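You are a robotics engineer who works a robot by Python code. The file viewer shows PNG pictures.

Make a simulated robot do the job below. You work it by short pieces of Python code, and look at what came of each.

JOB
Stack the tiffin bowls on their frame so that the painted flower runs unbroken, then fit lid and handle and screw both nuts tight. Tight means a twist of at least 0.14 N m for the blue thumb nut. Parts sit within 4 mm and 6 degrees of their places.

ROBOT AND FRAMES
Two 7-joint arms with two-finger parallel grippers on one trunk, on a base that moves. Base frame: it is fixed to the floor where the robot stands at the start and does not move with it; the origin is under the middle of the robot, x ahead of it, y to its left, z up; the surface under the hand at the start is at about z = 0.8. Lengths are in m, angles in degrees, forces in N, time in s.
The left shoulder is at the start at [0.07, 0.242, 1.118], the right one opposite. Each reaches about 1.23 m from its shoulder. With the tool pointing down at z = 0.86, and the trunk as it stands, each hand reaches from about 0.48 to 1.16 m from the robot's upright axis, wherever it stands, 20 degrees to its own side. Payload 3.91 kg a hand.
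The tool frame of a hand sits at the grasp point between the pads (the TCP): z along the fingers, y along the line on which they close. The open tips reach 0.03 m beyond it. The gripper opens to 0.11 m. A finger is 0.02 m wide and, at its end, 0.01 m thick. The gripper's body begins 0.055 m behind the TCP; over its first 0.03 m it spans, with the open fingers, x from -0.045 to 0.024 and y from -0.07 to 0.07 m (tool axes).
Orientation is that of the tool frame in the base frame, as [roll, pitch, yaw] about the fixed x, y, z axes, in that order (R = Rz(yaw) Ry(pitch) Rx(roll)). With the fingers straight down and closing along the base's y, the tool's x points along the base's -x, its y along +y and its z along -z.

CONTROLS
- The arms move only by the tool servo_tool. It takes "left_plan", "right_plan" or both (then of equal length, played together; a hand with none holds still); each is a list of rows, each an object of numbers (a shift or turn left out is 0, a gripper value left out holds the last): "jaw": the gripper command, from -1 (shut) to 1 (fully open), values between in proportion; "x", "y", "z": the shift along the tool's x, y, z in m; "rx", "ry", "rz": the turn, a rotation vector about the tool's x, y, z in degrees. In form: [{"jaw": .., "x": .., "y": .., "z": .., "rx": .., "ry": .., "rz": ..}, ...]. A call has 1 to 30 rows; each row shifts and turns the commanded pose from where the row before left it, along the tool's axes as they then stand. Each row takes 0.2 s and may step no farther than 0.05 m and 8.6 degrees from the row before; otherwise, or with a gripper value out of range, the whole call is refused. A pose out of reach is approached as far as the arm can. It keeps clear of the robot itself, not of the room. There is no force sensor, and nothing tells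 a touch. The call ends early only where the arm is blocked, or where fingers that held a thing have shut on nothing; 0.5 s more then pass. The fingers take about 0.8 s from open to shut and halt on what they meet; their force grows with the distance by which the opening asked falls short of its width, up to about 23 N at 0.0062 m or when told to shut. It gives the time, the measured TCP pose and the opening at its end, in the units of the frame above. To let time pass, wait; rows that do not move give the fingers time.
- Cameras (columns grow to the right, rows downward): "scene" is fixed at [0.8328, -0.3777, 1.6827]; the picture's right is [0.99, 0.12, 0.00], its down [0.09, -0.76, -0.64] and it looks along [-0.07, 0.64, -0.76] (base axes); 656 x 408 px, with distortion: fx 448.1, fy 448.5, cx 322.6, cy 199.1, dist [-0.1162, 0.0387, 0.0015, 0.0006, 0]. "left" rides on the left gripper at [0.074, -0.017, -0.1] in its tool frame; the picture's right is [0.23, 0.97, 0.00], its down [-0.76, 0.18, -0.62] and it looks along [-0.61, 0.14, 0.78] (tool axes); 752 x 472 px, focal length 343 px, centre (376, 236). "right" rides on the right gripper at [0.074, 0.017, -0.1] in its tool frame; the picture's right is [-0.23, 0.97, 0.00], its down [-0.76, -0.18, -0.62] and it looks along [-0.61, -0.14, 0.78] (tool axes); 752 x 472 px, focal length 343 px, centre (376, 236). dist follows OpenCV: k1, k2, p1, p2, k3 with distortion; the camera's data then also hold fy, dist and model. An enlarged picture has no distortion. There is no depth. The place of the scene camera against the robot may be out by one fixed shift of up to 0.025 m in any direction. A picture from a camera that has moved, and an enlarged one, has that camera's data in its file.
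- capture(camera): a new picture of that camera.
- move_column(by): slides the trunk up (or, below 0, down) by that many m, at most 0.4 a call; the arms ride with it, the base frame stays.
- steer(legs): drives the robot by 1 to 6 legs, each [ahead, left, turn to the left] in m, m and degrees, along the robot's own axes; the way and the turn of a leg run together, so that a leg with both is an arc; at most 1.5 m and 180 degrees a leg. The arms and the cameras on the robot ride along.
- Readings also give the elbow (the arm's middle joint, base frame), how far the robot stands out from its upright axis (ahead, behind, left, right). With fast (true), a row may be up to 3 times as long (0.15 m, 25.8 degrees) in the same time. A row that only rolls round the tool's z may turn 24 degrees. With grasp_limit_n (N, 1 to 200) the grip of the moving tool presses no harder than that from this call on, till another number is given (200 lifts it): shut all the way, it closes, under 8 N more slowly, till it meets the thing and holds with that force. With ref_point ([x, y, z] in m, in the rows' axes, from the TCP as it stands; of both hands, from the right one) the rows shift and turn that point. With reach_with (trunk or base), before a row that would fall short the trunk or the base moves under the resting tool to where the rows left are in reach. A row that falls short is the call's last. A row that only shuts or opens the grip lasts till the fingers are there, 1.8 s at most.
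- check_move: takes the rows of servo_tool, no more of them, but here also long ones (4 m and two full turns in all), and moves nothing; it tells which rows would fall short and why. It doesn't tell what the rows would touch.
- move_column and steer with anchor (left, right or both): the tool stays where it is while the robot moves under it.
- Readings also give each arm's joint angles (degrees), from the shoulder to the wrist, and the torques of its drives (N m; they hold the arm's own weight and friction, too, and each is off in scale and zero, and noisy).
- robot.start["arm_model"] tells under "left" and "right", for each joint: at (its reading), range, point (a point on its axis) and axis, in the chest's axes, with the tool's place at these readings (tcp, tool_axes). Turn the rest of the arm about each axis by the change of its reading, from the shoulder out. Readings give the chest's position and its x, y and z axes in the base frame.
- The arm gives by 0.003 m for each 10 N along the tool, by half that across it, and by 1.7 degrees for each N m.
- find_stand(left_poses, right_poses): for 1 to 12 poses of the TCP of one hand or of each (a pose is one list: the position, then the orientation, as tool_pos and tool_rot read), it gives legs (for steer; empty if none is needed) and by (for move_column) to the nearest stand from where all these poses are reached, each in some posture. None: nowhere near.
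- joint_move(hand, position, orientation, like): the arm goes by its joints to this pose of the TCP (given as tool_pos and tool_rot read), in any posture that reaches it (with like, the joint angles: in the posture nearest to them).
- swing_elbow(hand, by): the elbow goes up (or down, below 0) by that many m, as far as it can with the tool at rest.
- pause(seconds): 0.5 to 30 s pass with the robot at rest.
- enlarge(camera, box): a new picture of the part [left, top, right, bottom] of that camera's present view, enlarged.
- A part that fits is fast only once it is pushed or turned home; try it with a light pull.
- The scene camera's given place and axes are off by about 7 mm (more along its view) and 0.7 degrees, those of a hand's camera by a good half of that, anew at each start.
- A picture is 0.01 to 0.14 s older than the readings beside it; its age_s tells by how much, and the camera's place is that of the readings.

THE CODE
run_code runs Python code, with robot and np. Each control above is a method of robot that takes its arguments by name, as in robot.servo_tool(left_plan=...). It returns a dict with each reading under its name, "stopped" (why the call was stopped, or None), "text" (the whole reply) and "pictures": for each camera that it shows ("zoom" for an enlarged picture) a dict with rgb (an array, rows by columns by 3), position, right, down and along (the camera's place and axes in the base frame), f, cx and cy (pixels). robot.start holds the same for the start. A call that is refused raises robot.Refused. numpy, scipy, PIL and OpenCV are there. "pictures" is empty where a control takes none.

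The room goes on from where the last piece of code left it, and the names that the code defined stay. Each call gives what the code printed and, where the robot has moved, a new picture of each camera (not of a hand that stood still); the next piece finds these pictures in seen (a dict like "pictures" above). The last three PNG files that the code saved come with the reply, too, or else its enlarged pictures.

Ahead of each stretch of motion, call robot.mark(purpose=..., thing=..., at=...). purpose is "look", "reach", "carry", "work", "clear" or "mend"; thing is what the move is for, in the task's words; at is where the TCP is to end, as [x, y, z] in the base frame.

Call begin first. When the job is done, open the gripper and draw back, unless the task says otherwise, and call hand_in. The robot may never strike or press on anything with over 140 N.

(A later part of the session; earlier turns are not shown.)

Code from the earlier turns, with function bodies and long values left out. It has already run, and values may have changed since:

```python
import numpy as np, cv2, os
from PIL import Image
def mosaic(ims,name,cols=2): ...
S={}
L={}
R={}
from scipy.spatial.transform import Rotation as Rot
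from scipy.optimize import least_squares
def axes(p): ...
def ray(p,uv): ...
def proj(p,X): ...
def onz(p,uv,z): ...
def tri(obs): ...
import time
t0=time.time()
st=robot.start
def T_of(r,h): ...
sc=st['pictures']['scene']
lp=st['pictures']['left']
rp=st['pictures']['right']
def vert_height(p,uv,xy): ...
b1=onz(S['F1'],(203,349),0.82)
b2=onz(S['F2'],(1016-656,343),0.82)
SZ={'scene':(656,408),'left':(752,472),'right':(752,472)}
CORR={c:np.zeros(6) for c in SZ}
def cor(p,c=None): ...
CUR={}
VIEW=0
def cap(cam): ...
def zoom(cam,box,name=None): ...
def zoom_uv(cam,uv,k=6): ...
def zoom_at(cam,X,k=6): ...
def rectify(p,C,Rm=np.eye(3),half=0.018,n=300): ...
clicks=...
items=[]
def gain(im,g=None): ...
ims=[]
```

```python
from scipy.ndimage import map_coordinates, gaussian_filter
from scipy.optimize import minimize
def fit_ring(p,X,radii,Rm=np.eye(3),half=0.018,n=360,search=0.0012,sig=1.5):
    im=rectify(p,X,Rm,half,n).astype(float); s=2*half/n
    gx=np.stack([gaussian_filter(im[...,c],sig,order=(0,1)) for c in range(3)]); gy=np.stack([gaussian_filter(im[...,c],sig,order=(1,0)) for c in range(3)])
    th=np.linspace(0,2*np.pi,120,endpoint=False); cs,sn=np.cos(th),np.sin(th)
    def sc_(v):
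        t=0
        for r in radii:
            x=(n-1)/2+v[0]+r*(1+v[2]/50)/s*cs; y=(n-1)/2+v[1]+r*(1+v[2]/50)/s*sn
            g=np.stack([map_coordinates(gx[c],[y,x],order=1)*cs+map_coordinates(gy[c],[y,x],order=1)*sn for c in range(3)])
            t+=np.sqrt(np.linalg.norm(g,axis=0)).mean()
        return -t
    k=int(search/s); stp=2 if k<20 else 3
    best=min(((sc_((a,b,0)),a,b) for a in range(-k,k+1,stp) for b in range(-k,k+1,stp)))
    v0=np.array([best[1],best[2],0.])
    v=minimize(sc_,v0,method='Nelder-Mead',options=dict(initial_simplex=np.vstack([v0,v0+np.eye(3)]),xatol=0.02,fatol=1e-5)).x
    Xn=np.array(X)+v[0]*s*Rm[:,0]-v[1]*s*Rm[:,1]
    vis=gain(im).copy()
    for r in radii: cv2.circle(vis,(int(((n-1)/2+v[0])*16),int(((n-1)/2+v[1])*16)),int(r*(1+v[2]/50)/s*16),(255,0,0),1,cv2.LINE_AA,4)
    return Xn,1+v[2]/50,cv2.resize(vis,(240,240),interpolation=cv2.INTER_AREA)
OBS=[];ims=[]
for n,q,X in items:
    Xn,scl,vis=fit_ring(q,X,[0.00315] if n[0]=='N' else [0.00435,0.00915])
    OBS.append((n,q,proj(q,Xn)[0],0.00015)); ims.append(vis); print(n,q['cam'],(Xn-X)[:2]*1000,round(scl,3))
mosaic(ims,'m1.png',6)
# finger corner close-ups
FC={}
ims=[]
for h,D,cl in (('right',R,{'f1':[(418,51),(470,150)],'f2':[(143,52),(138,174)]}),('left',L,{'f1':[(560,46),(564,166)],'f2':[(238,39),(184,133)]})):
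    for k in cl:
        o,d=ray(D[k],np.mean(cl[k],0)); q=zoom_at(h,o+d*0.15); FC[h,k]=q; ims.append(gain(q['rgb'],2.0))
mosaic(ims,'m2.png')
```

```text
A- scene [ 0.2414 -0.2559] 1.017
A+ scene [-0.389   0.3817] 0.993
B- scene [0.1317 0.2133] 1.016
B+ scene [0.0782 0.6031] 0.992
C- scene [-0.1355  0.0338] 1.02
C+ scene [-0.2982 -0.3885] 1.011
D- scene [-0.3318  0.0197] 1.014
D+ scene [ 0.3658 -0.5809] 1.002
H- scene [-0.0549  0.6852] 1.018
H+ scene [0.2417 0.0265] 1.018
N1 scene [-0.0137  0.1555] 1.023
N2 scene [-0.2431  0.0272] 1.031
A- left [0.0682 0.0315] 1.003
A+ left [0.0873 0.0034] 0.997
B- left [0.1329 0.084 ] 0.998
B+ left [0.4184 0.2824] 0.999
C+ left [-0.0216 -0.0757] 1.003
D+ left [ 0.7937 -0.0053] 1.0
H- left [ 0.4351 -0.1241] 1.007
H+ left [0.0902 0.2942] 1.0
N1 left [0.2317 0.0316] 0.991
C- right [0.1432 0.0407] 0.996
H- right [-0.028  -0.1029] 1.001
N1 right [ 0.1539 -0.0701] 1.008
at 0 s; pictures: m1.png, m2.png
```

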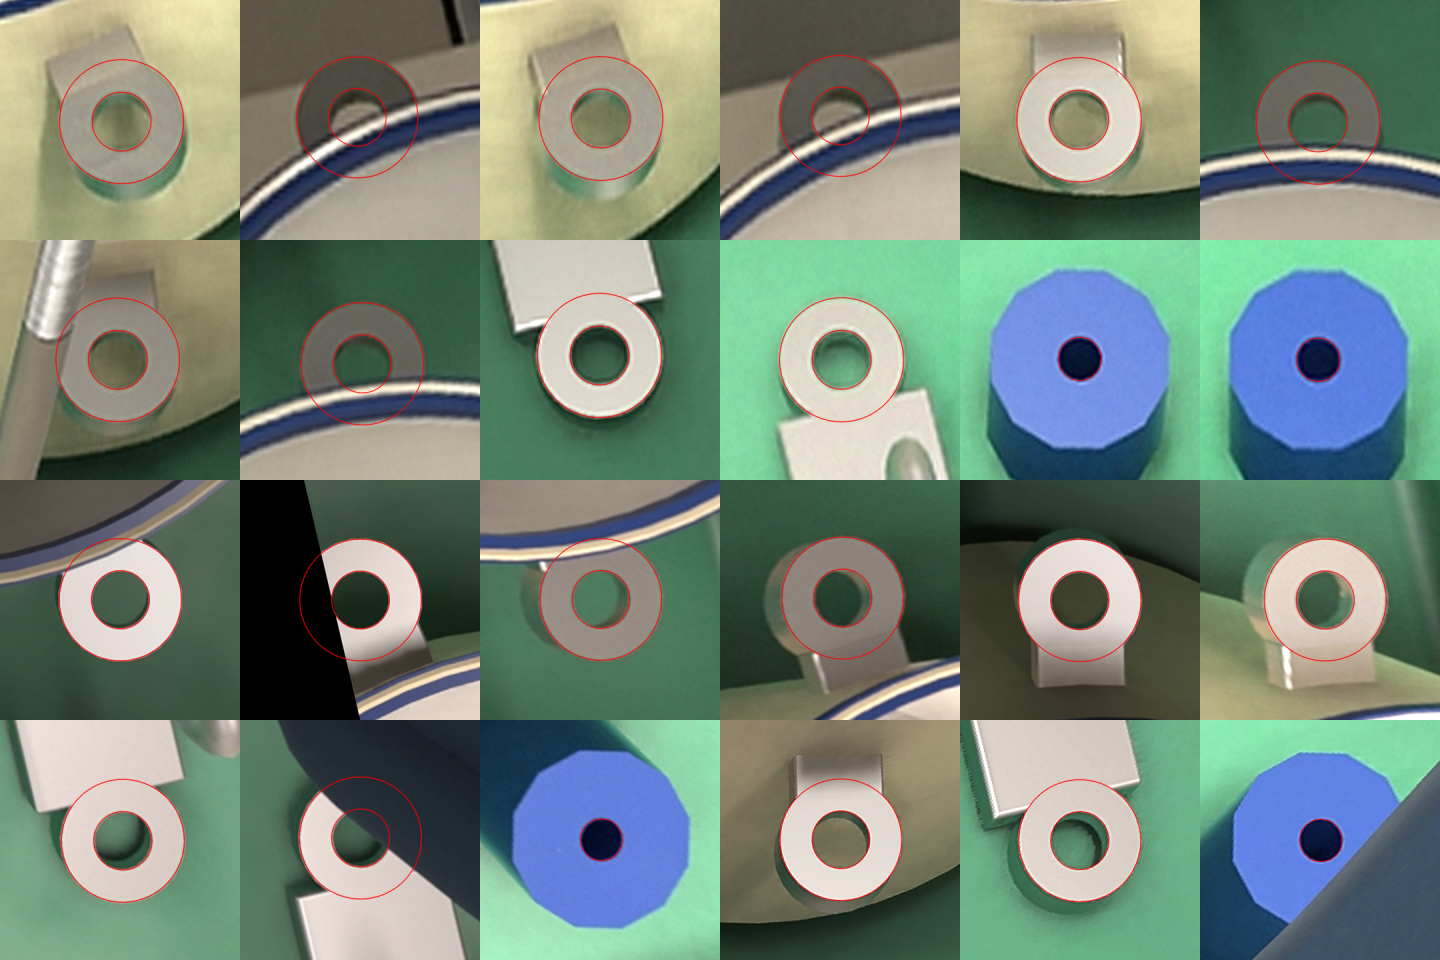

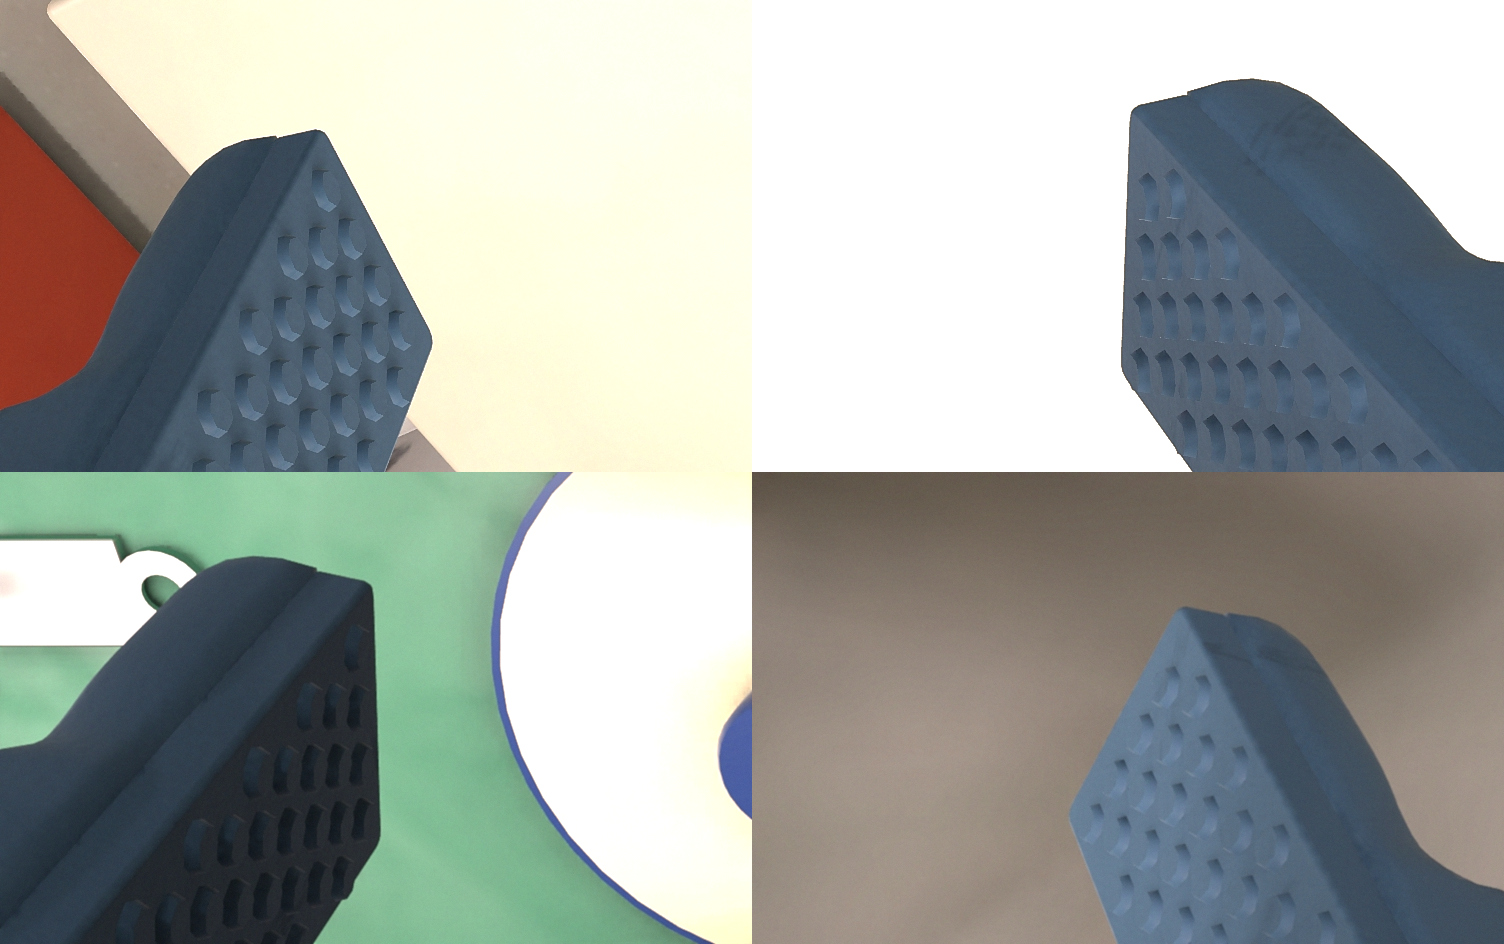

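```python
def dark_blob(q,uv,rad=130):
    g=gaussian_filter(q['rgb'].astype(float).mean(2),1.5)
    yy,xx=np.mgrid[:g.shape[0],:g.shape[1]]; rr=np.hypot(xx-uv[0],yy-uv[1])
    return g,rr
SCW={}
ims=[]
for h,uvs in (('right',[(134,379),(237,363),(535,321),(683,300)]),('left',[(89,317),(232,335),(522,374),(623,387)])):
    p,Rm=T_of(st,h)
    for i,uv in enumerate(uvs):
        q=zoom_uv(h,uv); o,d=ray(CUR[h],uv); ot=Rm.T@(o-p); dt=Rm.T@d; Xt=ot+dt*(0.024-ot[0])/dt[0]
        X=p+Rm@Xt; Rp=np.c_[Rm[:,1],Rm[:,2],Rm[:,0]]
        Xn,scl,vis=fit_ring(q,X,[0.0029],Rp,half=0.006,search=0.0003)
        SCW[h,i]=(q,proj(q,Xn)[0]); ims.append(vis); print(h,i,Rm.T@(Xn-p),scl)
for nm,q,uv,z in (('r1t',S['F1'],(291,39),1.071),('r2t',S['F2'],(542,53),1.071),('r1b',S['F1'],(203,349),.82),('r2b',S['F2'],(360,343),.82),('r1b',R['F'],(514,147),.82),('r2b',R['F'],(132,402),.82),('r1b',L['F'],(86,129),.82)):
    X=onz(q,uv,z); im=gain(rectify(q,X,n=240)); cv2.circle(im,(120,120),21,(255,0,0),1); cv2.putText(im,nm+q['cam'],(2,14),0,0.5,(255,255,0),1); ims.append(im)
mosaic(ims,'m1.png',4)
```

```text
right 0 [ 0.024  -0.0401 -0.067 ] 0.6781377917261469
right 1 [ 0.024  -0.0193 -0.0669] 0.8150053000052385
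right 2 [ 0.024   0.0312 -0.0664] 0.9408262831992472
right 3 [ 0.024   0.0525 -0.0665] 0.8232308494148272
left 0 [ 0.024  -0.0468 -0.0692] 0.7015914789178083
left 1 [ 0.024  -0.0275 -0.0686] 0.9673504442807845
left 2 [ 0.024   0.0214 -0.069 ] 0.7255285132191668
left 3 [ 0.024   0.0418 -0.0683] 0.9829375770647051
at 0 s; pictures: m1.png
```

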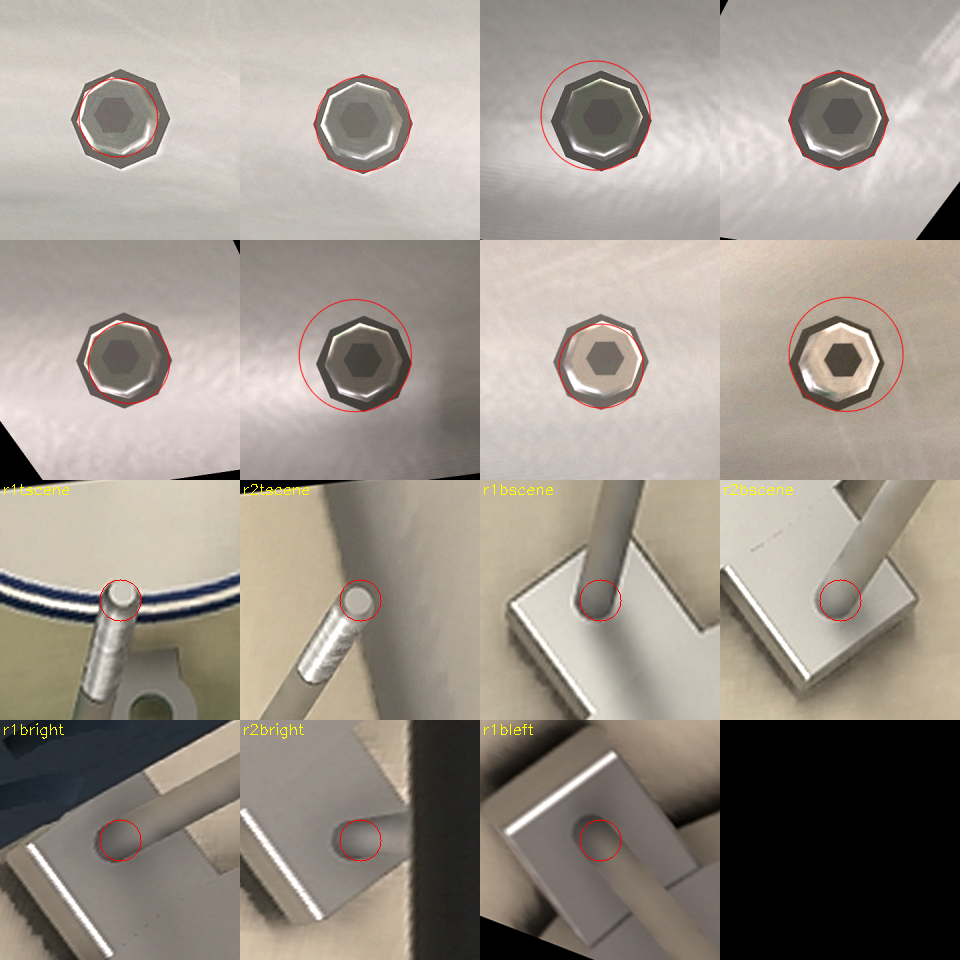

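```python
def rect2X(X,px,Rm=np.eye(3),half=0.018,n=240):
    s=2*half/n; return np.array(X)+(px[0]-(n-1)/2)*s*Rm[:,0]-(px[1]-(n-1)/2)*s*Rm[:,1]
for (nm,q,uv,z),px in zip((('r1t',S['F1'],(291,39),1.071),('r2t',S['F2'],(542,53),1.071),('r1b',S['F1'],(203,349),.82),('r2b',S['F2'],(360,343),.82),('r1b',R['F'],(514,147),.82),('r2b',R['F'],(132,402),.82),('r1b',L['F'],(86,129),.82)),
    [(123,113),(118,120),(116,117),(115,117),(115,122),(113,120),(113,115)]):
    OBS.append((nm,q,proj(q,rect2X(onz(q,uv,z),px))[0],0.0003))
READ={0:st}
for h,uvs,pxs in (('right',[(134,379),(237,363),(535,321),(683,300)],[(120,119),(123,124),(121,121),(119,120)]),('left',[(89,317),(232,335),(522,374),(623,387)],[(124,120),(124,123),(121,121),(117,123)])):
    p,Rm=T_of(st,h)
    for i,uv in enumerate(uvs):
        q=SCW[h,i][0]; o,d=ray(CUR[h],uv); ot=Rm.T@(o-p); dt=Rm.T@d; Xt=ot+dt*(0.024-ot[0])/dt[0]
        X=rect2X(p+Rm@Xt,pxs[i],np.c_[Rm[:,1],Rm[:,2],Rm[:,0]],0.006)
        OBS.append((('screw',h,i),q,proj(q,X)[0],0.0001))
for (h,k),uvs in {('right','f1'):[(323,128),(434,341)],('right','f2'):[(378,106),(369,372)],('left','f1'):[(373,111),(381,372)],('left','f2'):[(428,134),(316,344)]}.items():
    for sx,uv in zip((1,-1),uvs):
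        OBS.append((('tip',h,sx,-1 if k=='f1' else 1),FC[h,k],np.array(uv,float),0.00015))
PAR={'scene':np.zeros(6),'left':np.zeros(6),'right':np.zeros(6),
 'A':np.array([.633,.424,1.98]),'B':np.array([.925,.49,1.9]),'C':np.array([.682,.215,1.58]),'D':np.array([.97,.285,1.6]),'H':np.array([.8,.25,1.8]),'F':np.array([.989,.01,2.2]),
 'N1':np.array([.878,.189]),'N2':np.array([.85,.33]),'zl':np.array([.867]),'zh':np.array([.822]),'zn':np.array([.83]),'zb':np.array([.82]),'zt':np.array([1.071]),'hs':np.array([.082]),
 'screw':np.array([.024,.0455,.025,-.068]),'tip':np.array([.01,0,.03])}
PRI={'scene':(np.zeros(6),np.array([.012,.012,.015,.01,.01,.01])),'left':(np.zeros(6),np.array([.003,.003,.004,.006,.006,.006])),'right':(np.zeros(6),np.array([.003,.003,.004,.006,.006,.006])),
 'screw':(np.array([.024,.0455,.025,-.068]),np.array([.001,.005,.005,.005])),'tip':(np.array([.01,0,.03]),np.array([.001,.001,.0006]))}
def point(n,P,view):
    if isinstance(n,tuple):
        r=READ[view]; p,Rm=T_of(r,n[1])
        if n[0]=='screw':
            s=P['screw']; t=[s[0],[-s[1],-s[2],s[2],s[1]][n[2]],s[3]]
        elif n[0]=='tip':
            s=P['tip']; t=[n[2]*s[0],n[3]*(r[n[1]+'_width']/2+s[1]),s[2]]
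        elif n[0]=='held': t=P[n[2]]
        X=p+Rm@np.array(t)
        k=('v',n[1],view)
        if k in P: X=p+P[k][:3]+Rot.from_rotvec(P[k][3:]).apply(X-p)
        return X
    if n[-1] in '+-':
        b=P[n[:-1]]; s=(1 if n[-1]=='+' else -1)*P['hs'][0]
        return np.array([b[0]+s*np.cos(b[2]),b[1]+s*np.sin(b[2]),b[3] if len(b)>3 else P['zh' if n[0]=='H' else 'zl'][0]])
    if n[0]=='r':
        b=P['F'+n[3:]]; s=(1 if n[1]=='1' else -1)*P['hs'][0]
        return np.array([b[0]+s*np.cos(b[2]),b[1]+s*np.sin(b[2]),P['z'+n[2]][0]])
    if n in('N1','N2'): return np.r_[P[n],P['zn']]
    return P[n]
def camP(q,P):
    c=cor(q,P[q['cam']]); k=('v',q['cam'],q['view'])
    if k in P:
        p,_=T_of(READ[q['view']],q['cam']); Rr=Rot.from_rotvec(P[k][3:])
        c['position']=p+P[k][:3]+Rr.apply(c['position']-p)
        for a in('right','down','along'): c[a]=Rr.apply(c[a])
    return c
def BA(verbose=True):
    for n,q,uv,s in OBS:
        for h in ([q['cam']] if q['cam']!='scene' else [])+([n[1]] if isinstance(n,tuple) else []):
            k=('v',h,q['view'])
            if k not in PAR: PAR[k]=np.zeros(6); PRI[k]=(np.zeros(6),np.array([.0004]*3+[.0015]*3))
    keys=list(PAR); idx=np.cumsum([0]+[len(PAR[k]) for k in keys])
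    un=lambda x:{k:x[idx[i]:idx[i+1]] for i,k in enumerate(keys)}
    def res(x):
        P=un(x); out=[]; cache={}
        for n,q,uv,s in OBS:
            kk=(q['cam'],q['view'] if q['cam']!='scene' else 0)
            if kk not in cache:
                c=camP(q,P); cache[kk]=(c['position'],axes(c))
            o,A=cache[kk]; c=(point(n,P,q['view'])-o)@A
            out.append((c[:2]-c[2]*np.array([uv[0]-q['cx'],uv[1]-q['cy']])/q['f'])/s)
        for k,(m,s) in PRI.items(): out.append((P[k]-m)/s)
        return np.concatenate(out)
    r=least_squares(res,np.concatenate([PAR[k] for k in keys]),loss='soft_l1',f_scale=2.5,x_scale='jac',max_nfev=30)
    PAR.update(un(r.x)); 
    for c in CORR: CORR[c]=PAR[c]
    sd=un(np.sqrt(np.diag(np.linalg.pinv(r.jac.T@r.jac))))
    e=r.fun[:2*len(OBS)].reshape(-1,2)
    if verbose:
        for k in keys: print(k,PAR[k],'+-',sd[k])
    print('rms',np.sqrt((e**2).mean()),[(o[0],o[1]['cam'],o[1]['view'],np.round(x,1)) for o,x in zip(OBS,e) if np.abs(x).max()>2.5])
BA()
```

```text
scene [-0.0027  0.0131 -0.0095  0.0013  0.0119  0.0022] +- [0.0019 0.0017 0.0021 0.001  0.0011 0.0009]
left [ 0.0025 -0.0027  0.0013 -0.0031  0.0023  0.0015] +- [0.0002 0.0005 0.0019 0.0017 0.0013 0.0009]
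right [-0.0057  0.0002  0.0027 -0.0018 -0.      0.0055] +- [0.0002 0.0005 0.0019 0.0018 0.0012 0.0009]
A [0.6384 0.4248 1.9774] +- [0.0011 0.0005 0.0014]
B [0.9404 0.495  1.8906] +- [0.0015 0.0006 0.0017]
C [0.6884 0.2136 1.5931] +- [0.0012 0.0005 0.0014]
D [0.9901 0.2849 1.6634] +- [0.0016 0.0005 0.0018]
H [0.8131 0.2513 1.8027] +- [0.0013 0.0005 0.0015]
F [1.0005 0.0026 2.1993] +- [0.0017 0.0007 0.0021]
N1 [0.8899 0.1872] +- [0.0015 0.0005]
N2 [0.8531 0.3428] +- [0.0014 0.0006]
zl [0.8512] +- [0.002]
zh [0.8071] +- [0.002]
zn [0.8171] +- [0.002]
zb [0.808] +- [0.002]
zt [1.0618] +- [0.002]
hs [0.083] +- [0.0001]
screw [ 0.0237  0.0461  0.0253 -0.065 ] +- [0.0005 0.0008 0.0004 0.0013]
tip [0.0098 0.0011 0.0298] +- [0.0001 0.0007 0.0006]
('v', 'left', 0) [ 0.0001 -0.     -0.     -0.0009 -0.0002  0.0006] +- [0.0004 0.0004 0.0004 0.0011 0.0013 0.0012]
('v', 'right', 0) [-0.0001  0.      0.     -0.0002 -0.0003  0.0003] +- [0.0004 0.0004 0.0004 0.0012 0.0013 0.0012]
rms 0.2678481474241269 []
at 0 s; pictures: none, as the robot has not moved
```

```python
def sample(p,P):
    sh=P.shape[:-1]; uv=proj(p,P.reshape(-1,3))
    return np.stack([map_coordinates(p['rgb'][...,c].astype(float),[uv[:,1],uv[:,0]],order=1,cval=np.nan) for c in range(3)],-1).reshape(*sh,3)
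def cp(q): return camP(q,PAR)
def rz_map(views,rs,zs):
    th=np.linspace(0,2*np.pi,90,endpoint=False); acc=[]
    for q,c in views:
        Z,Rr,T=np.meshgrid(zs,rs,th,indexing='ij')
        acc.append(sample(cp(q),np.stack([c[0]+Rr*np.cos(T),c[1]+Rr*np.sin(T),Z],-1)))
    return np.nanmean(np.concatenate(acc,2),2)
rs=np.arange(0.058,0.074,0.0001); zs=np.arange(0.875,0.855,-0.0001)
m=rz_map([(S[k],PAR[k]) for k in 'ABCD']+[(L['B'],PAR['B']),(L['A'],PAR['A'])],rs,zs)
im=cv2.resize(gain(m),None,fx=3,fy=3,interpolation=cv2.INTER_CUBIC)
def unwrap(q,c,ang,r=0.067,z0=0.80,z1=0.87,span=180,k=3):
    th=ang+np.radians(np.arange(-span,span,1/k)); zs=np.arange(z1,z0,-0.0004)
    Z,T=np.meshgrid(zs,th,indexing='ij'); p=cp(q)
    P=np.stack([c[0]+r*np.cos(T),c[1]+r*np.sin(T),Z],-1)
    s=np.nan_to_num(sample(p,P)); vis=((p['position']-P)[...,0]*np.cos(T)+(p['position']-P)[...,1]*np.sin(T))>0
    s=gain(s*vis[...,None]).copy()
    for a in range(-span,span,30): cv2.line(s,((a+span)*k,0),((a+span)*k,8),(255,0,0),1); cv2.putText(s,str(a),((a+span)*k+2,10),0,0.35,(255,255,0),1)
    return s
Image.fromarray(im).save('m1.png')
mosaic([unwrap(q,PAR[k],PAR[k][2]+np.pi/2) for q,k in ((S['C'],'C'),(R['C'],'C'),(L['C'],'C'),(L['B'],'B'),(S['A'],'A'),(R['D'],'D'))],'m2.png',1)
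```

```text
at 0 s; pictures: m1.png, m2.png
```

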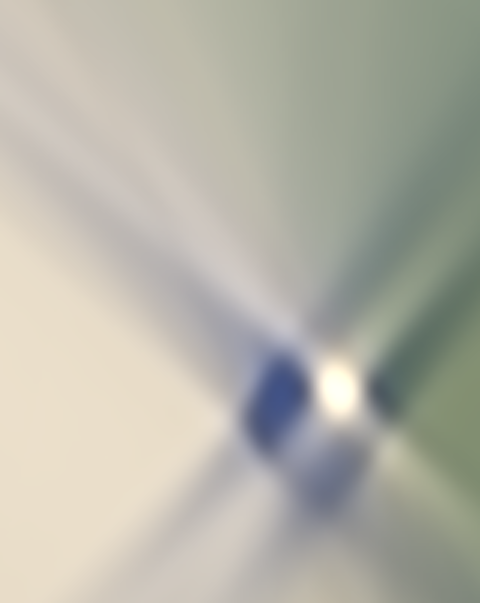

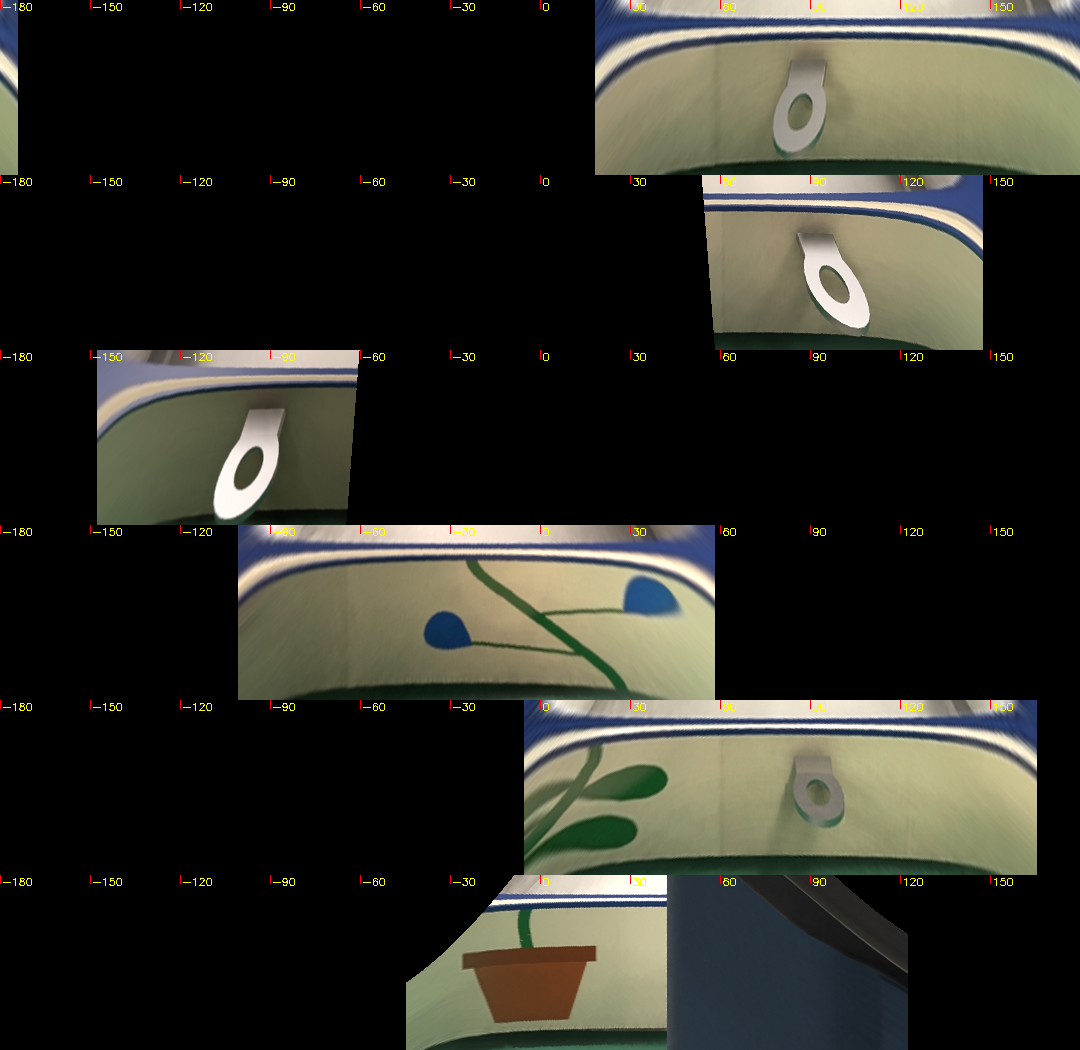

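```python
mosaic([unwrap(q,PAR[k],PAR[k][2]+np.pi/2,r=0.0708) for q,k in ((S['C'],'C'),(L['B'],'B'),(S['B'],'B'),(S['A'],'A'),(R['D'],'D'))],'m1.png',1)
knob=tri([(cp(S['Lid']),(971-656,571-412)),(cp(L['Lid']),(1098-752,300))]);print('knob top',knob)
def circ(c,r,Rm=np.eye(3),n=90):
    th=np.linspace(0,2*np.pi,n); return np.array(c)+r*(np.cos(th)[:,None]*Rm[:,0]+np.sin(th)[:,None]*Rm[:,1])
def draw(q,curves,g=None,dots=False,raw=False):
    im=gain(q['rgb'],g).copy(); p=q if raw else cp(q)
    cols=[(255,0,0),(255,255,0),(0,255,255),(255,0,255),(0,255,0)]
    for i,c in enumerate(curves):
        uv=proj(p,c)
        if not np.all(np.abs(uv)<1e5): continue
        if dots or len(uv)==1:
            for u in uv: cv2.circle(im,(int(u[0]*16),int(u[1]*16)),16,cols[i%5],-1,cv2.LINE_AA,4)
        else: cv2.polylines(im,[(uv*16).astype(np.int32)],False,cols[i%5],1,cv2.LINE_AA,4)
    return im
k=knob[0]
lidc=[circ(k,0.015),circ([k[0],k[1],0.812],0.067),circ([k[0],k[1],0.820],0.014)]
H=PAR['H'];hd=np.array([np.cos(H[2]),np.sin(H[2]),0]);hn=np.cross(hd,[0,0,1]);
o,d=ray(cp(L['H']),(375,196)); t=((np.r_[H[:2],0]-o)@hn)/(d@hn); g=o+t*d; print('grip end',g,(g-np.r_[H[:2],0])@hd)
Rh=np.c_[hn,[0,0,1],hd]; e=(g-np.r_[H[:2],0])@hd
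hc=[circ(np.r_[H[:2],g[2]]+s*e*hd,0.007,Rh) for s in(1,-1)]+[circ(np.r_[PAR['N1'],z],0.0135) for z in (0.817,0.804)]
o,d=ray(cp(L['H']),(503,131)); t=((np.r_[H[:2],0]-o)@hn)/(d@hn); g2=o+t*d; print('post',g2,(g2-np.r_[H[:2],0])@hd)
mosaic([draw(S['Lid'],lidc),draw(L['Lid'],lidc),draw(S['H'],hc),draw(L['H'],hc)],'m2.png')
# wall
n_w=None
a=onz(cor(CUR['scene']),(415,128),0.80);b=onz(cor(CUR['scene']),(520,407),0.80);print(a,b)
dw=(a-b)/np.linalg.norm(a-b); n_w=np.cross(dw,[0,0,1]); d_w=n_w@a; print(n_w,d_w)
for uv in [(432,0),(591,263),(656,400),(462,0),(656,290)]:
    o,d=ray(cor(CUR['scene']),uv); print(uv,o+d*(d_w-n_w@o)/(n_w@d))
for n in ('r1t','r2t'): X=point(n,PAR,0); print(n,X,d_w-n_w@X)
print([onz(cor(CUR['scene']),uv,0.80) for uv in [(239,141),(242,407)]])
```

```text
knob top (array([0.7871, 0.4711, 0.8375]), [0.0002, 0.0002])
grip end [0.808  0.2728 0.8493] 0.02209281718830155
post [0.8051 0.2852 0.8065] 0.03486264616147196
[1.0054 0.657  0.8   ] [ 1.1902 -0.1271  0.8   ]
[ 0.9733  0.2294 -0.    ] 1.1292695054338908
(432, 0) [0.9922 0.7127 1.1739]
(591, 263) [ 1.1697 -0.0403  1.1751]
(656, 400) [ 1.2111 -0.2158  1.1579]
(462, 0) [1.0311 0.5476 1.255 ]
(656, 290) [ 1.189  -0.1223  1.2498]
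r1t [0.9517 0.0698 1.0618] 0.18692730490662046
r2t [ 1.0494 -0.0646  1.0618] 0.12271336725059712
[array([0.4939, 0.5393, 0.8   ]), array([ 0.6628, -0.1792,  0.8   ])]
at 0 s; pictures: m1.png, m2.png
```

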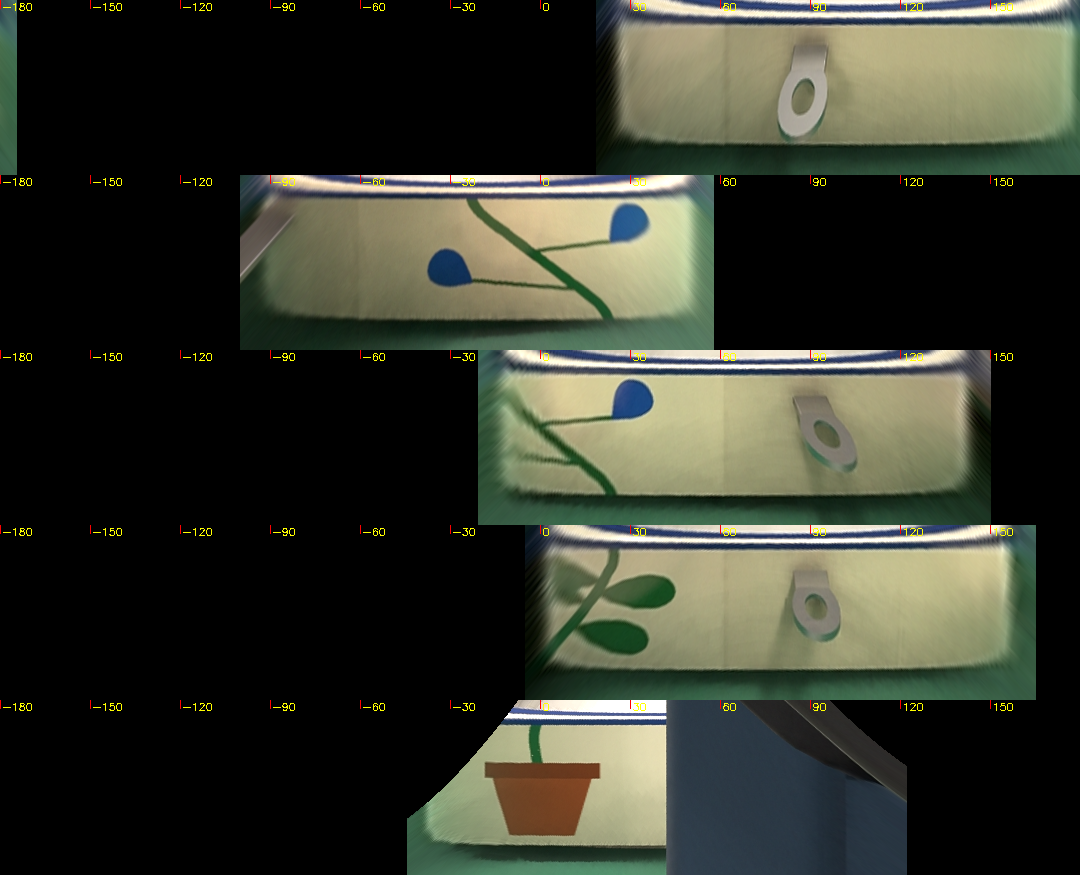

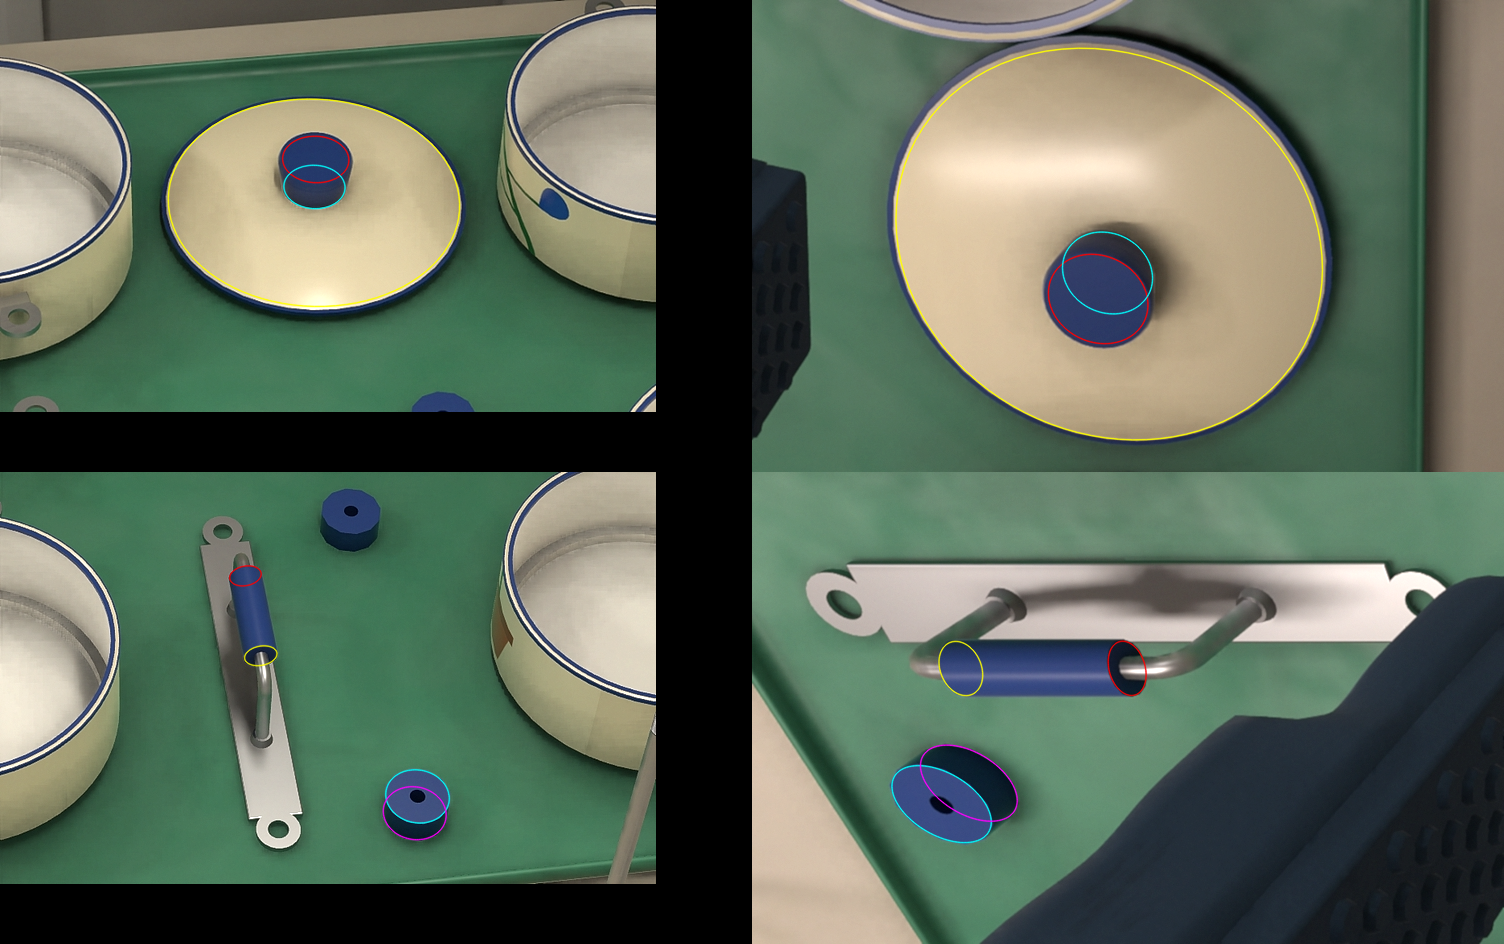

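```python
q1=zoom('right',[200,0,540,170]); q2=zoom('scene',[0,200,330,408])
mosaic([gain(q1['rgb'],1.8),gain(q2['rgb'],2.0)],'m1.png')
AM=robot.start['arm_model']
def fk(h,q,chest=None,CA=np.eye(3)):
    m=AM[h]; Rm=np.eye(3); t=np.zeros(3); pts=[]
    for i in range(7):
        a=np.array(m['axis'][i]); a=a/np.linalg.norm(a); p=np.array(m['point'][i]); pts.append(Rm@p+t)
        Ri=Rot.from_rotvec(a*np.radians(q[i]-m['at'][i])).as_matrix()
        t=t+Rm@(p-Ri@p); Rm=Rm@Ri
    tcp=Rm@np.array(m['tcp'])+t; Ra=Rm@np.array(m['tool_axes']).T
    return chest+CA@tcp,CA@Ra,chest+np.array(pts)@CA.T
def Rdown(ang):  # ang: heading of tool x in base (rad), fingers down
    x=np.array([np.cos(ang),np.sin(ang),0]); z=np.array([0,0,-1.]); return np.c_[x,np.cross(z,x),z]
def ik(h,p,Rm,q0,chest):
    lo,hi=np.array(AM[h]['range']).T
    def f(q):
        a,b,_=fk(h,q,chest); return np.r_[(a-p)*100,Rot.from_matrix(b@Rm.T).as_rotvec()*30,(q-q0)*0.001]
    r=least_squares(f,np.clip(q0,lo+.1,hi-.1),bounds=(lo,hi)); return r.x,np.abs(r.fun[:6]).max()
RW=0.0693
def bowl_grasp(b,z,phi=0):
    Rm=Rdown(b[2]+phi); return np.r_[b[:2],z]-RW*Rm[:,1],Rm
for ch in ([0.13,0.003,1.267],[0.13,-0.06,1.267],[0.13,0.003,1.117]):
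    ch=np.array(ch); q=np.array(st['left_joint angles']); print(ch)
    for nm,(p,Rm) in [('D',bowl_grasp(PAR['D'],.86)),('Ftop',bowl_grasp(PAR['F'],1.12)),('Flow',bowl_grasp(PAR['F'],.864)),('A',bowl_grasp(PAR['A'],.86)),('Ahi',bowl_grasp(PAR['A'],1.0)),('B',bowl_grasp(PAR['B'],.86)),('C',bowl_grasp(PAR['C'],.86)),('r2',(point('r2t',PAR,0)+[0,0,.03],Rdown(2.6)))]:
        q,e=ik('left',p,Rm,q,ch); pts=fk('left',q,ch)[2]; print(nm,np.round(q),round(e,3),'elbow',pts[3],'wrist',pts[5])
```

```text
[0.13  0.003 1.267]
D [ 63.  47. -76.  94.  72. -86. -39.] 0.0 elbow [0.5504 0.6113 1.0986] wrist [0.9211 0.2785 1.05  ]
Ftop [  80.   19.  -71.   87.   79. -105.   11.] 0.0 elbow [0.7076 0.3862 1.1898] wrist [ 0.9445 -0.0382  1.31  ]
Flow [ 67.  19. -79.  82.  68. -90.   7.] 0.0 elbow [0.6754 0.3837 1.071 ] wrist [ 0.9445 -0.0382  1.054 ]
A [ 57.  82. -87. 135.  65. -73. -10.] 0.0 elbow [0.2864 0.7736 1.2111] wrist [0.5748 0.3974 1.05  ]
Ahi [ 66.  86. -78. 141.  80. -84. -12.] 0.0 elbow [0.2582 0.7807 1.2493] wrist [0.5748 0.3974 1.19  ]
B [ 65.  63. -81.  96.  78. -78. -39.] 0.0 elbow [0.4466 0.7085 1.1601] wrist [0.8746 0.4733 1.05  ]
C [ 59.  58. -86. 133.  63. -85. -13.] 0.0 elbow [0.4642 0.6841 1.1117] wrist [0.6191 0.212  1.05  ]
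r2 [  81.   11.  -74.   66.   77. -100.   22.] 0.0 elbow [0.7248 0.3083 1.2028] wrist [ 1.0493 -0.0646  1.2818]
[ 0.13  -0.06   1.267]
D [ 62.  51. -74.  93.  73. -85. -44.] 0.0 elbow [0.5231 0.5767 1.107 ] wrist [0.9211 0.2785 1.05  ]
Ftop [  79.   25.  -71.   90.   80. -105.    9.] 0.0 elbow [0.69   0.3757 1.1892] wrist [ 0.9445 -0.0382  1.31  ]
Flow [ 66.  25. -79.  86.  69. -89.   5.] 0.0 elbow [0.6583 0.3722 1.0729] wrist [ 0.9445 -0.0382  1.054 ]
A [ 57.  88. -87. 132.  68. -69. -18.] 0.0 elbow [0.2413 0.7191 1.2397] wrist [0.5748 0.3974 1.05  ]
Ahi [ 65.  93. -78. 137.  82. -81. -21.] 0.0 elbow [0.2029 0.7221 1.273 ] wrist [0.5748 0.3974 1.19  ]
B [ 65.  66. -81.  92.  79. -77. -45.] 0.0 elbow [0.4248 0.6586 1.1681] wrist [0.8746 0.4733 1.05  ]
C [ 58.  66. -85. 133.  64. -82. -20.] 0.0 elbow [0.4108 0.6584 1.1395] wrist [0.6191 0.212  1.05  ]
r2 [  81.   17.  -74.   70.   78. -100.   21.] 0.0 elbow [0.7153 0.3001 1.2037] wrist [ 1.0493 -0.0646  1.2818]
[0.13  0.003 1.117]
D [ 70.  48. -70.  99.  78. -97. -37.] 0.0 elbow [0.5602 0.6218 1.0004] wrist [0.9211 0.2785 1.05  ]
Ftop [  89.   17.  -68.   83.   87. -112.   11.] 0.0 elbow [0.718  0.3689 1.1266] wrist [ 0.9445 -0.0382  1.31  ]
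Flow [ 75.  20. -76.  87.  75. -98.  10.] 0.0 elbow [0.6967 0.3927 0.9943] wrist [ 0.9445 -0.0382  1.054 ]
A [ 69.  87. -80. 141.  82. -85. -12.] 0.0 elbow [0.2572 0.7809 1.1023] wrist [0.5748 0.3974 1.05  ]
Ahi [ 80.  86. -70. 141.  98. -97. -12.] 0.0 elbow [0.2602 0.7808 1.1214] wrist [0.5748 0.3974 1.19  ]
B [ 74.  66. -78. 100.  84. -89. -38.] 0.0 elbow [0.4397 0.7211 1.0598] wrist [0.8746 0.4733 1.05  ]
C [ 72.  60. -80. 139.  80. -93. -11.] 0.0 elbow [0.4809 0.6929 1.0328] wrist [0.6191 0.212  1.05  ]
r2 [  93.   10.  -76.   63.   86. -105.   22.] 0.0 elbow [0.7284 0.2993 1.1586] wrist [ 1.0493 -0.0646  1.2818]
at 0 s; pictures: m1.png
```

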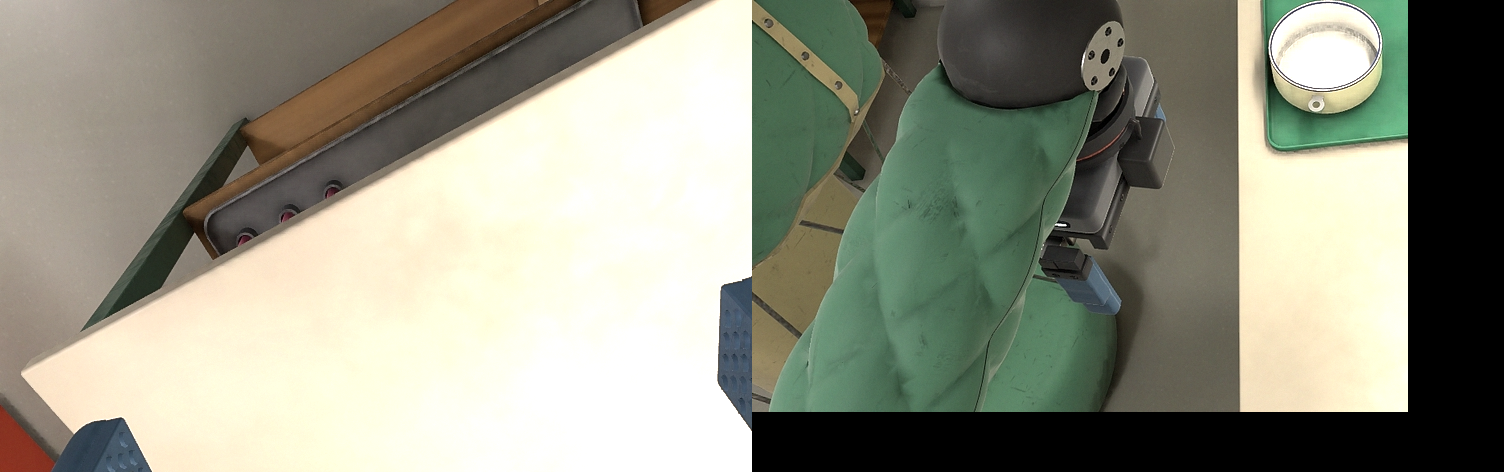

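```python
LAST=st
def upd(r,show=True):
    global LAST,VIEW
    LAST=r; VIEW+=1; READ[VIEW]={k:v for k,v in r.items() if k!='pictures'}
    for c in ('left','right'): cap(c)
    if show: print('view',VIEW,'stopped',r['stopped'],{k:r[k] for k in ('t','left_tool_pos','left_tool_rot','left_width','left_joint angles','left_joint torques','left_elbow')})
    return r
pD,RD=bowl_grasp(PAR['D'],0.856)
robot.mark(purpose='reach',thing='tiffin bowl with the flower pot',at=[float(x) for x in pD])
r=robot.move_column(by=0.2,anchor='both'); print(r['text'])
if not r['stopped']:
    r=robot.steer(legs=[[0.12,-0.09,0]],anchor='right'); print(r['text'])
upd(r)
```

```text
t: 3.7
left_tool_pos: [0.6453, 0.5293, 1.1273]
left_tool_rot: [-180.0, -0.2, -180.0]
left_width: 0.1101
left_joint angles: [63.9, 79.0, -60.1, 113.6, 87.1, -95.5, 33.1]
left_joint torques: [27.03, 20.91, 16.11, -0.48, 0.38, -0.21, -0.41]
left_elbow: [0.2004, 0.7641, 1.2767]
right_tool_pos: [0.622, -0.1524, 1.1502]
right_tool_rot: [-179.9, -0.1, 179.9]
right_width: 0.1102
right_joint angles: [74.7, 47.1, -68.8, 124.6, -93.4, 103.9, -104.8]
right_joint torques: [43.19, -0.22, 20.73, 1.9, 0.5, -0.05, 0.14]
right_elbow: [0.454, -0.615, 1.2275]
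trunk travel left (down, up): [-0.763, 0.177]
robot x, y, heading: [0.0016, 0.0018, 0.2]
stands out: [0.703, 0.27, 0.857, 0.702]
chest position: [0.0102, 0.002, 1.3162]
chest axes: [[1.0, 0.0, -0.008], [0.0, 1.0, -0.0021], [0.008, 0.0021, 1.0]]
t: 7.5
left_tool_pos: [0.7686, 0.4392, 1.127]
left_tool_rot: [-180.0, -0.1, 179.9]
left_width: 0.1101
left_joint angles: [63.9, 79.1, -60.0, 113.7, 87.1, -95.6, 33.2]
left_joint torques: [27.42, 18.39, 16.44, -0.4, 0.41, -0.06, -0.24]
left_elbow: [0.3225, 0.6772, 1.2767]
right_tool_pos: [0.6251, -0.1532, 1.1493]
right_tool_rot: [-179.8, -0.1, 179.8]
right_width: 0.1102
right_joint angles: [74.6, 38.0, -70.3, 136.2, -91.7, 105.6, -84.2]
right_joint torques: [42.19, -1.51, 19.51, 0.54, 0.22, -0.08, -0.11]
right_elbow: [0.6258, -0.638, 1.2131]
trunk travel left (down, up): [-0.762, 0.178]
robot x, y, heading: [0.1237, -0.0902, -0.1]
stands out: [0.702, 0.27, 0.858, 0.634]
chest position: [0.1324, -0.0864, 1.3159]
chest axes: [[1.0, -0.0022, -0.0077], [0.0022, 1.0, -0.003], [0.0077, 0.003, 1.0]]
view 1 stopped None {'t': 7.5, 'left_tool_pos': [0.7686, 0.4392, 1.127], 'left_tool_rot': [-180.0, -0.1, 179.9], 'left_width': 0.1101, 'left_joint angles': [63.9, 79.1, -60.0, 113.7, 87.1, -95.6, 33.2], 'left_joint torques': [27.42, 18.39, 16.44, -0.4, 0.41, -0.06, -0.24], 'left_elbow': [0.3225, 0.6772, 1.2767]}
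at 8 s; pictures: scene, left
```

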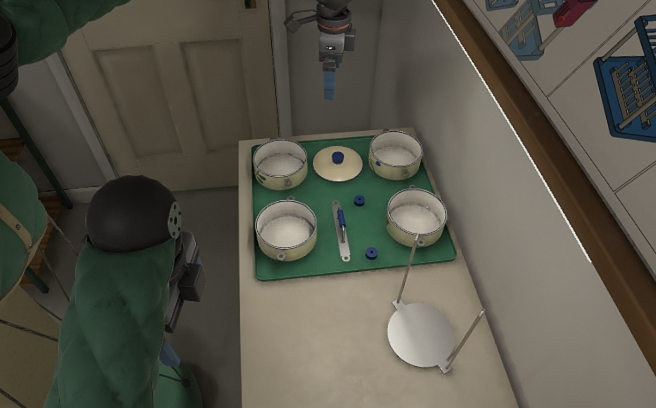

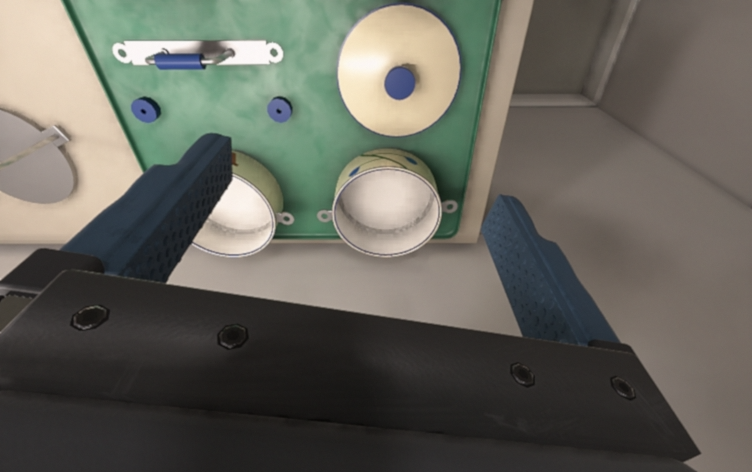

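```python
def obs_ring(cam,n,search=0.004,k=6,add=True,sig=0.00015):
    X=point(n,PAR,VIEW); q=zoom_at(cam,X,k); p=cp(q)
    Xn,scl,vis=fit_ring(p,X,[0.0033] if n[0]=='N' else [0.0045,0.0095],search=search)
    print(n,cam,(Xn-X)[:2]*1000,round(scl,3))
    if add: OBS.append((n,q,proj(p,Xn)[0],sig))
    return vis
ims=[obs_ring('left',n) for n in ('H-','H+','N1','N2','D+','B-','B+')]+[obs_ring('right',n) for n in ('C-','H-','N1')]
mosaic(ims,'m1.png',5)
p,Rm=T_of(LAST,'left')
q=zoom_at('scene',p+Rm@[0.04,0,-0.09],3.5); q2=zoom_at('scene',p+Rm@[0.,0,-0.0],6)
pts=[(p+Rm@np.array(t))[None] for t in ([0.074,-0.017,-0.1],[0.1,-0.017,-0.12],[0.12,-0.017,-0.12])]
fing=[np.array([[.01,s*.056,-.03],[.01,s*.056,.03],[-.01,s*.056,.03],[-.01,s*.056,-.03]])@Rm.T+p for s in(1,-1)]
mosaic([draw(q,pts),draw(q2,fing)],'m2.png')
print(Rm.T@(CUR['left']['position']-p))
```

```text
H- left [0.3198 1.3673] 0.998
H+ left [0.7835 1.0504] 1.001
N1 left [0.2913 1.1233] 0.979
N2 left [0.8643 1.0305] 0.979
D+ left [0.8351 0.5436] 1.001
B- left [1.0198 0.6379] 1.002
B+ left [1.6482 0.9384] 1.002
C- right [-1.066  -1.1768] 1.0
H- right [-1.0259 -1.3218] 0.999
N1 right [-1.0131 -1.2997] 0.99
[ 0.0722 -0.0175 -0.1001]
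at 8 s; pictures: m1.png, m2.png
```

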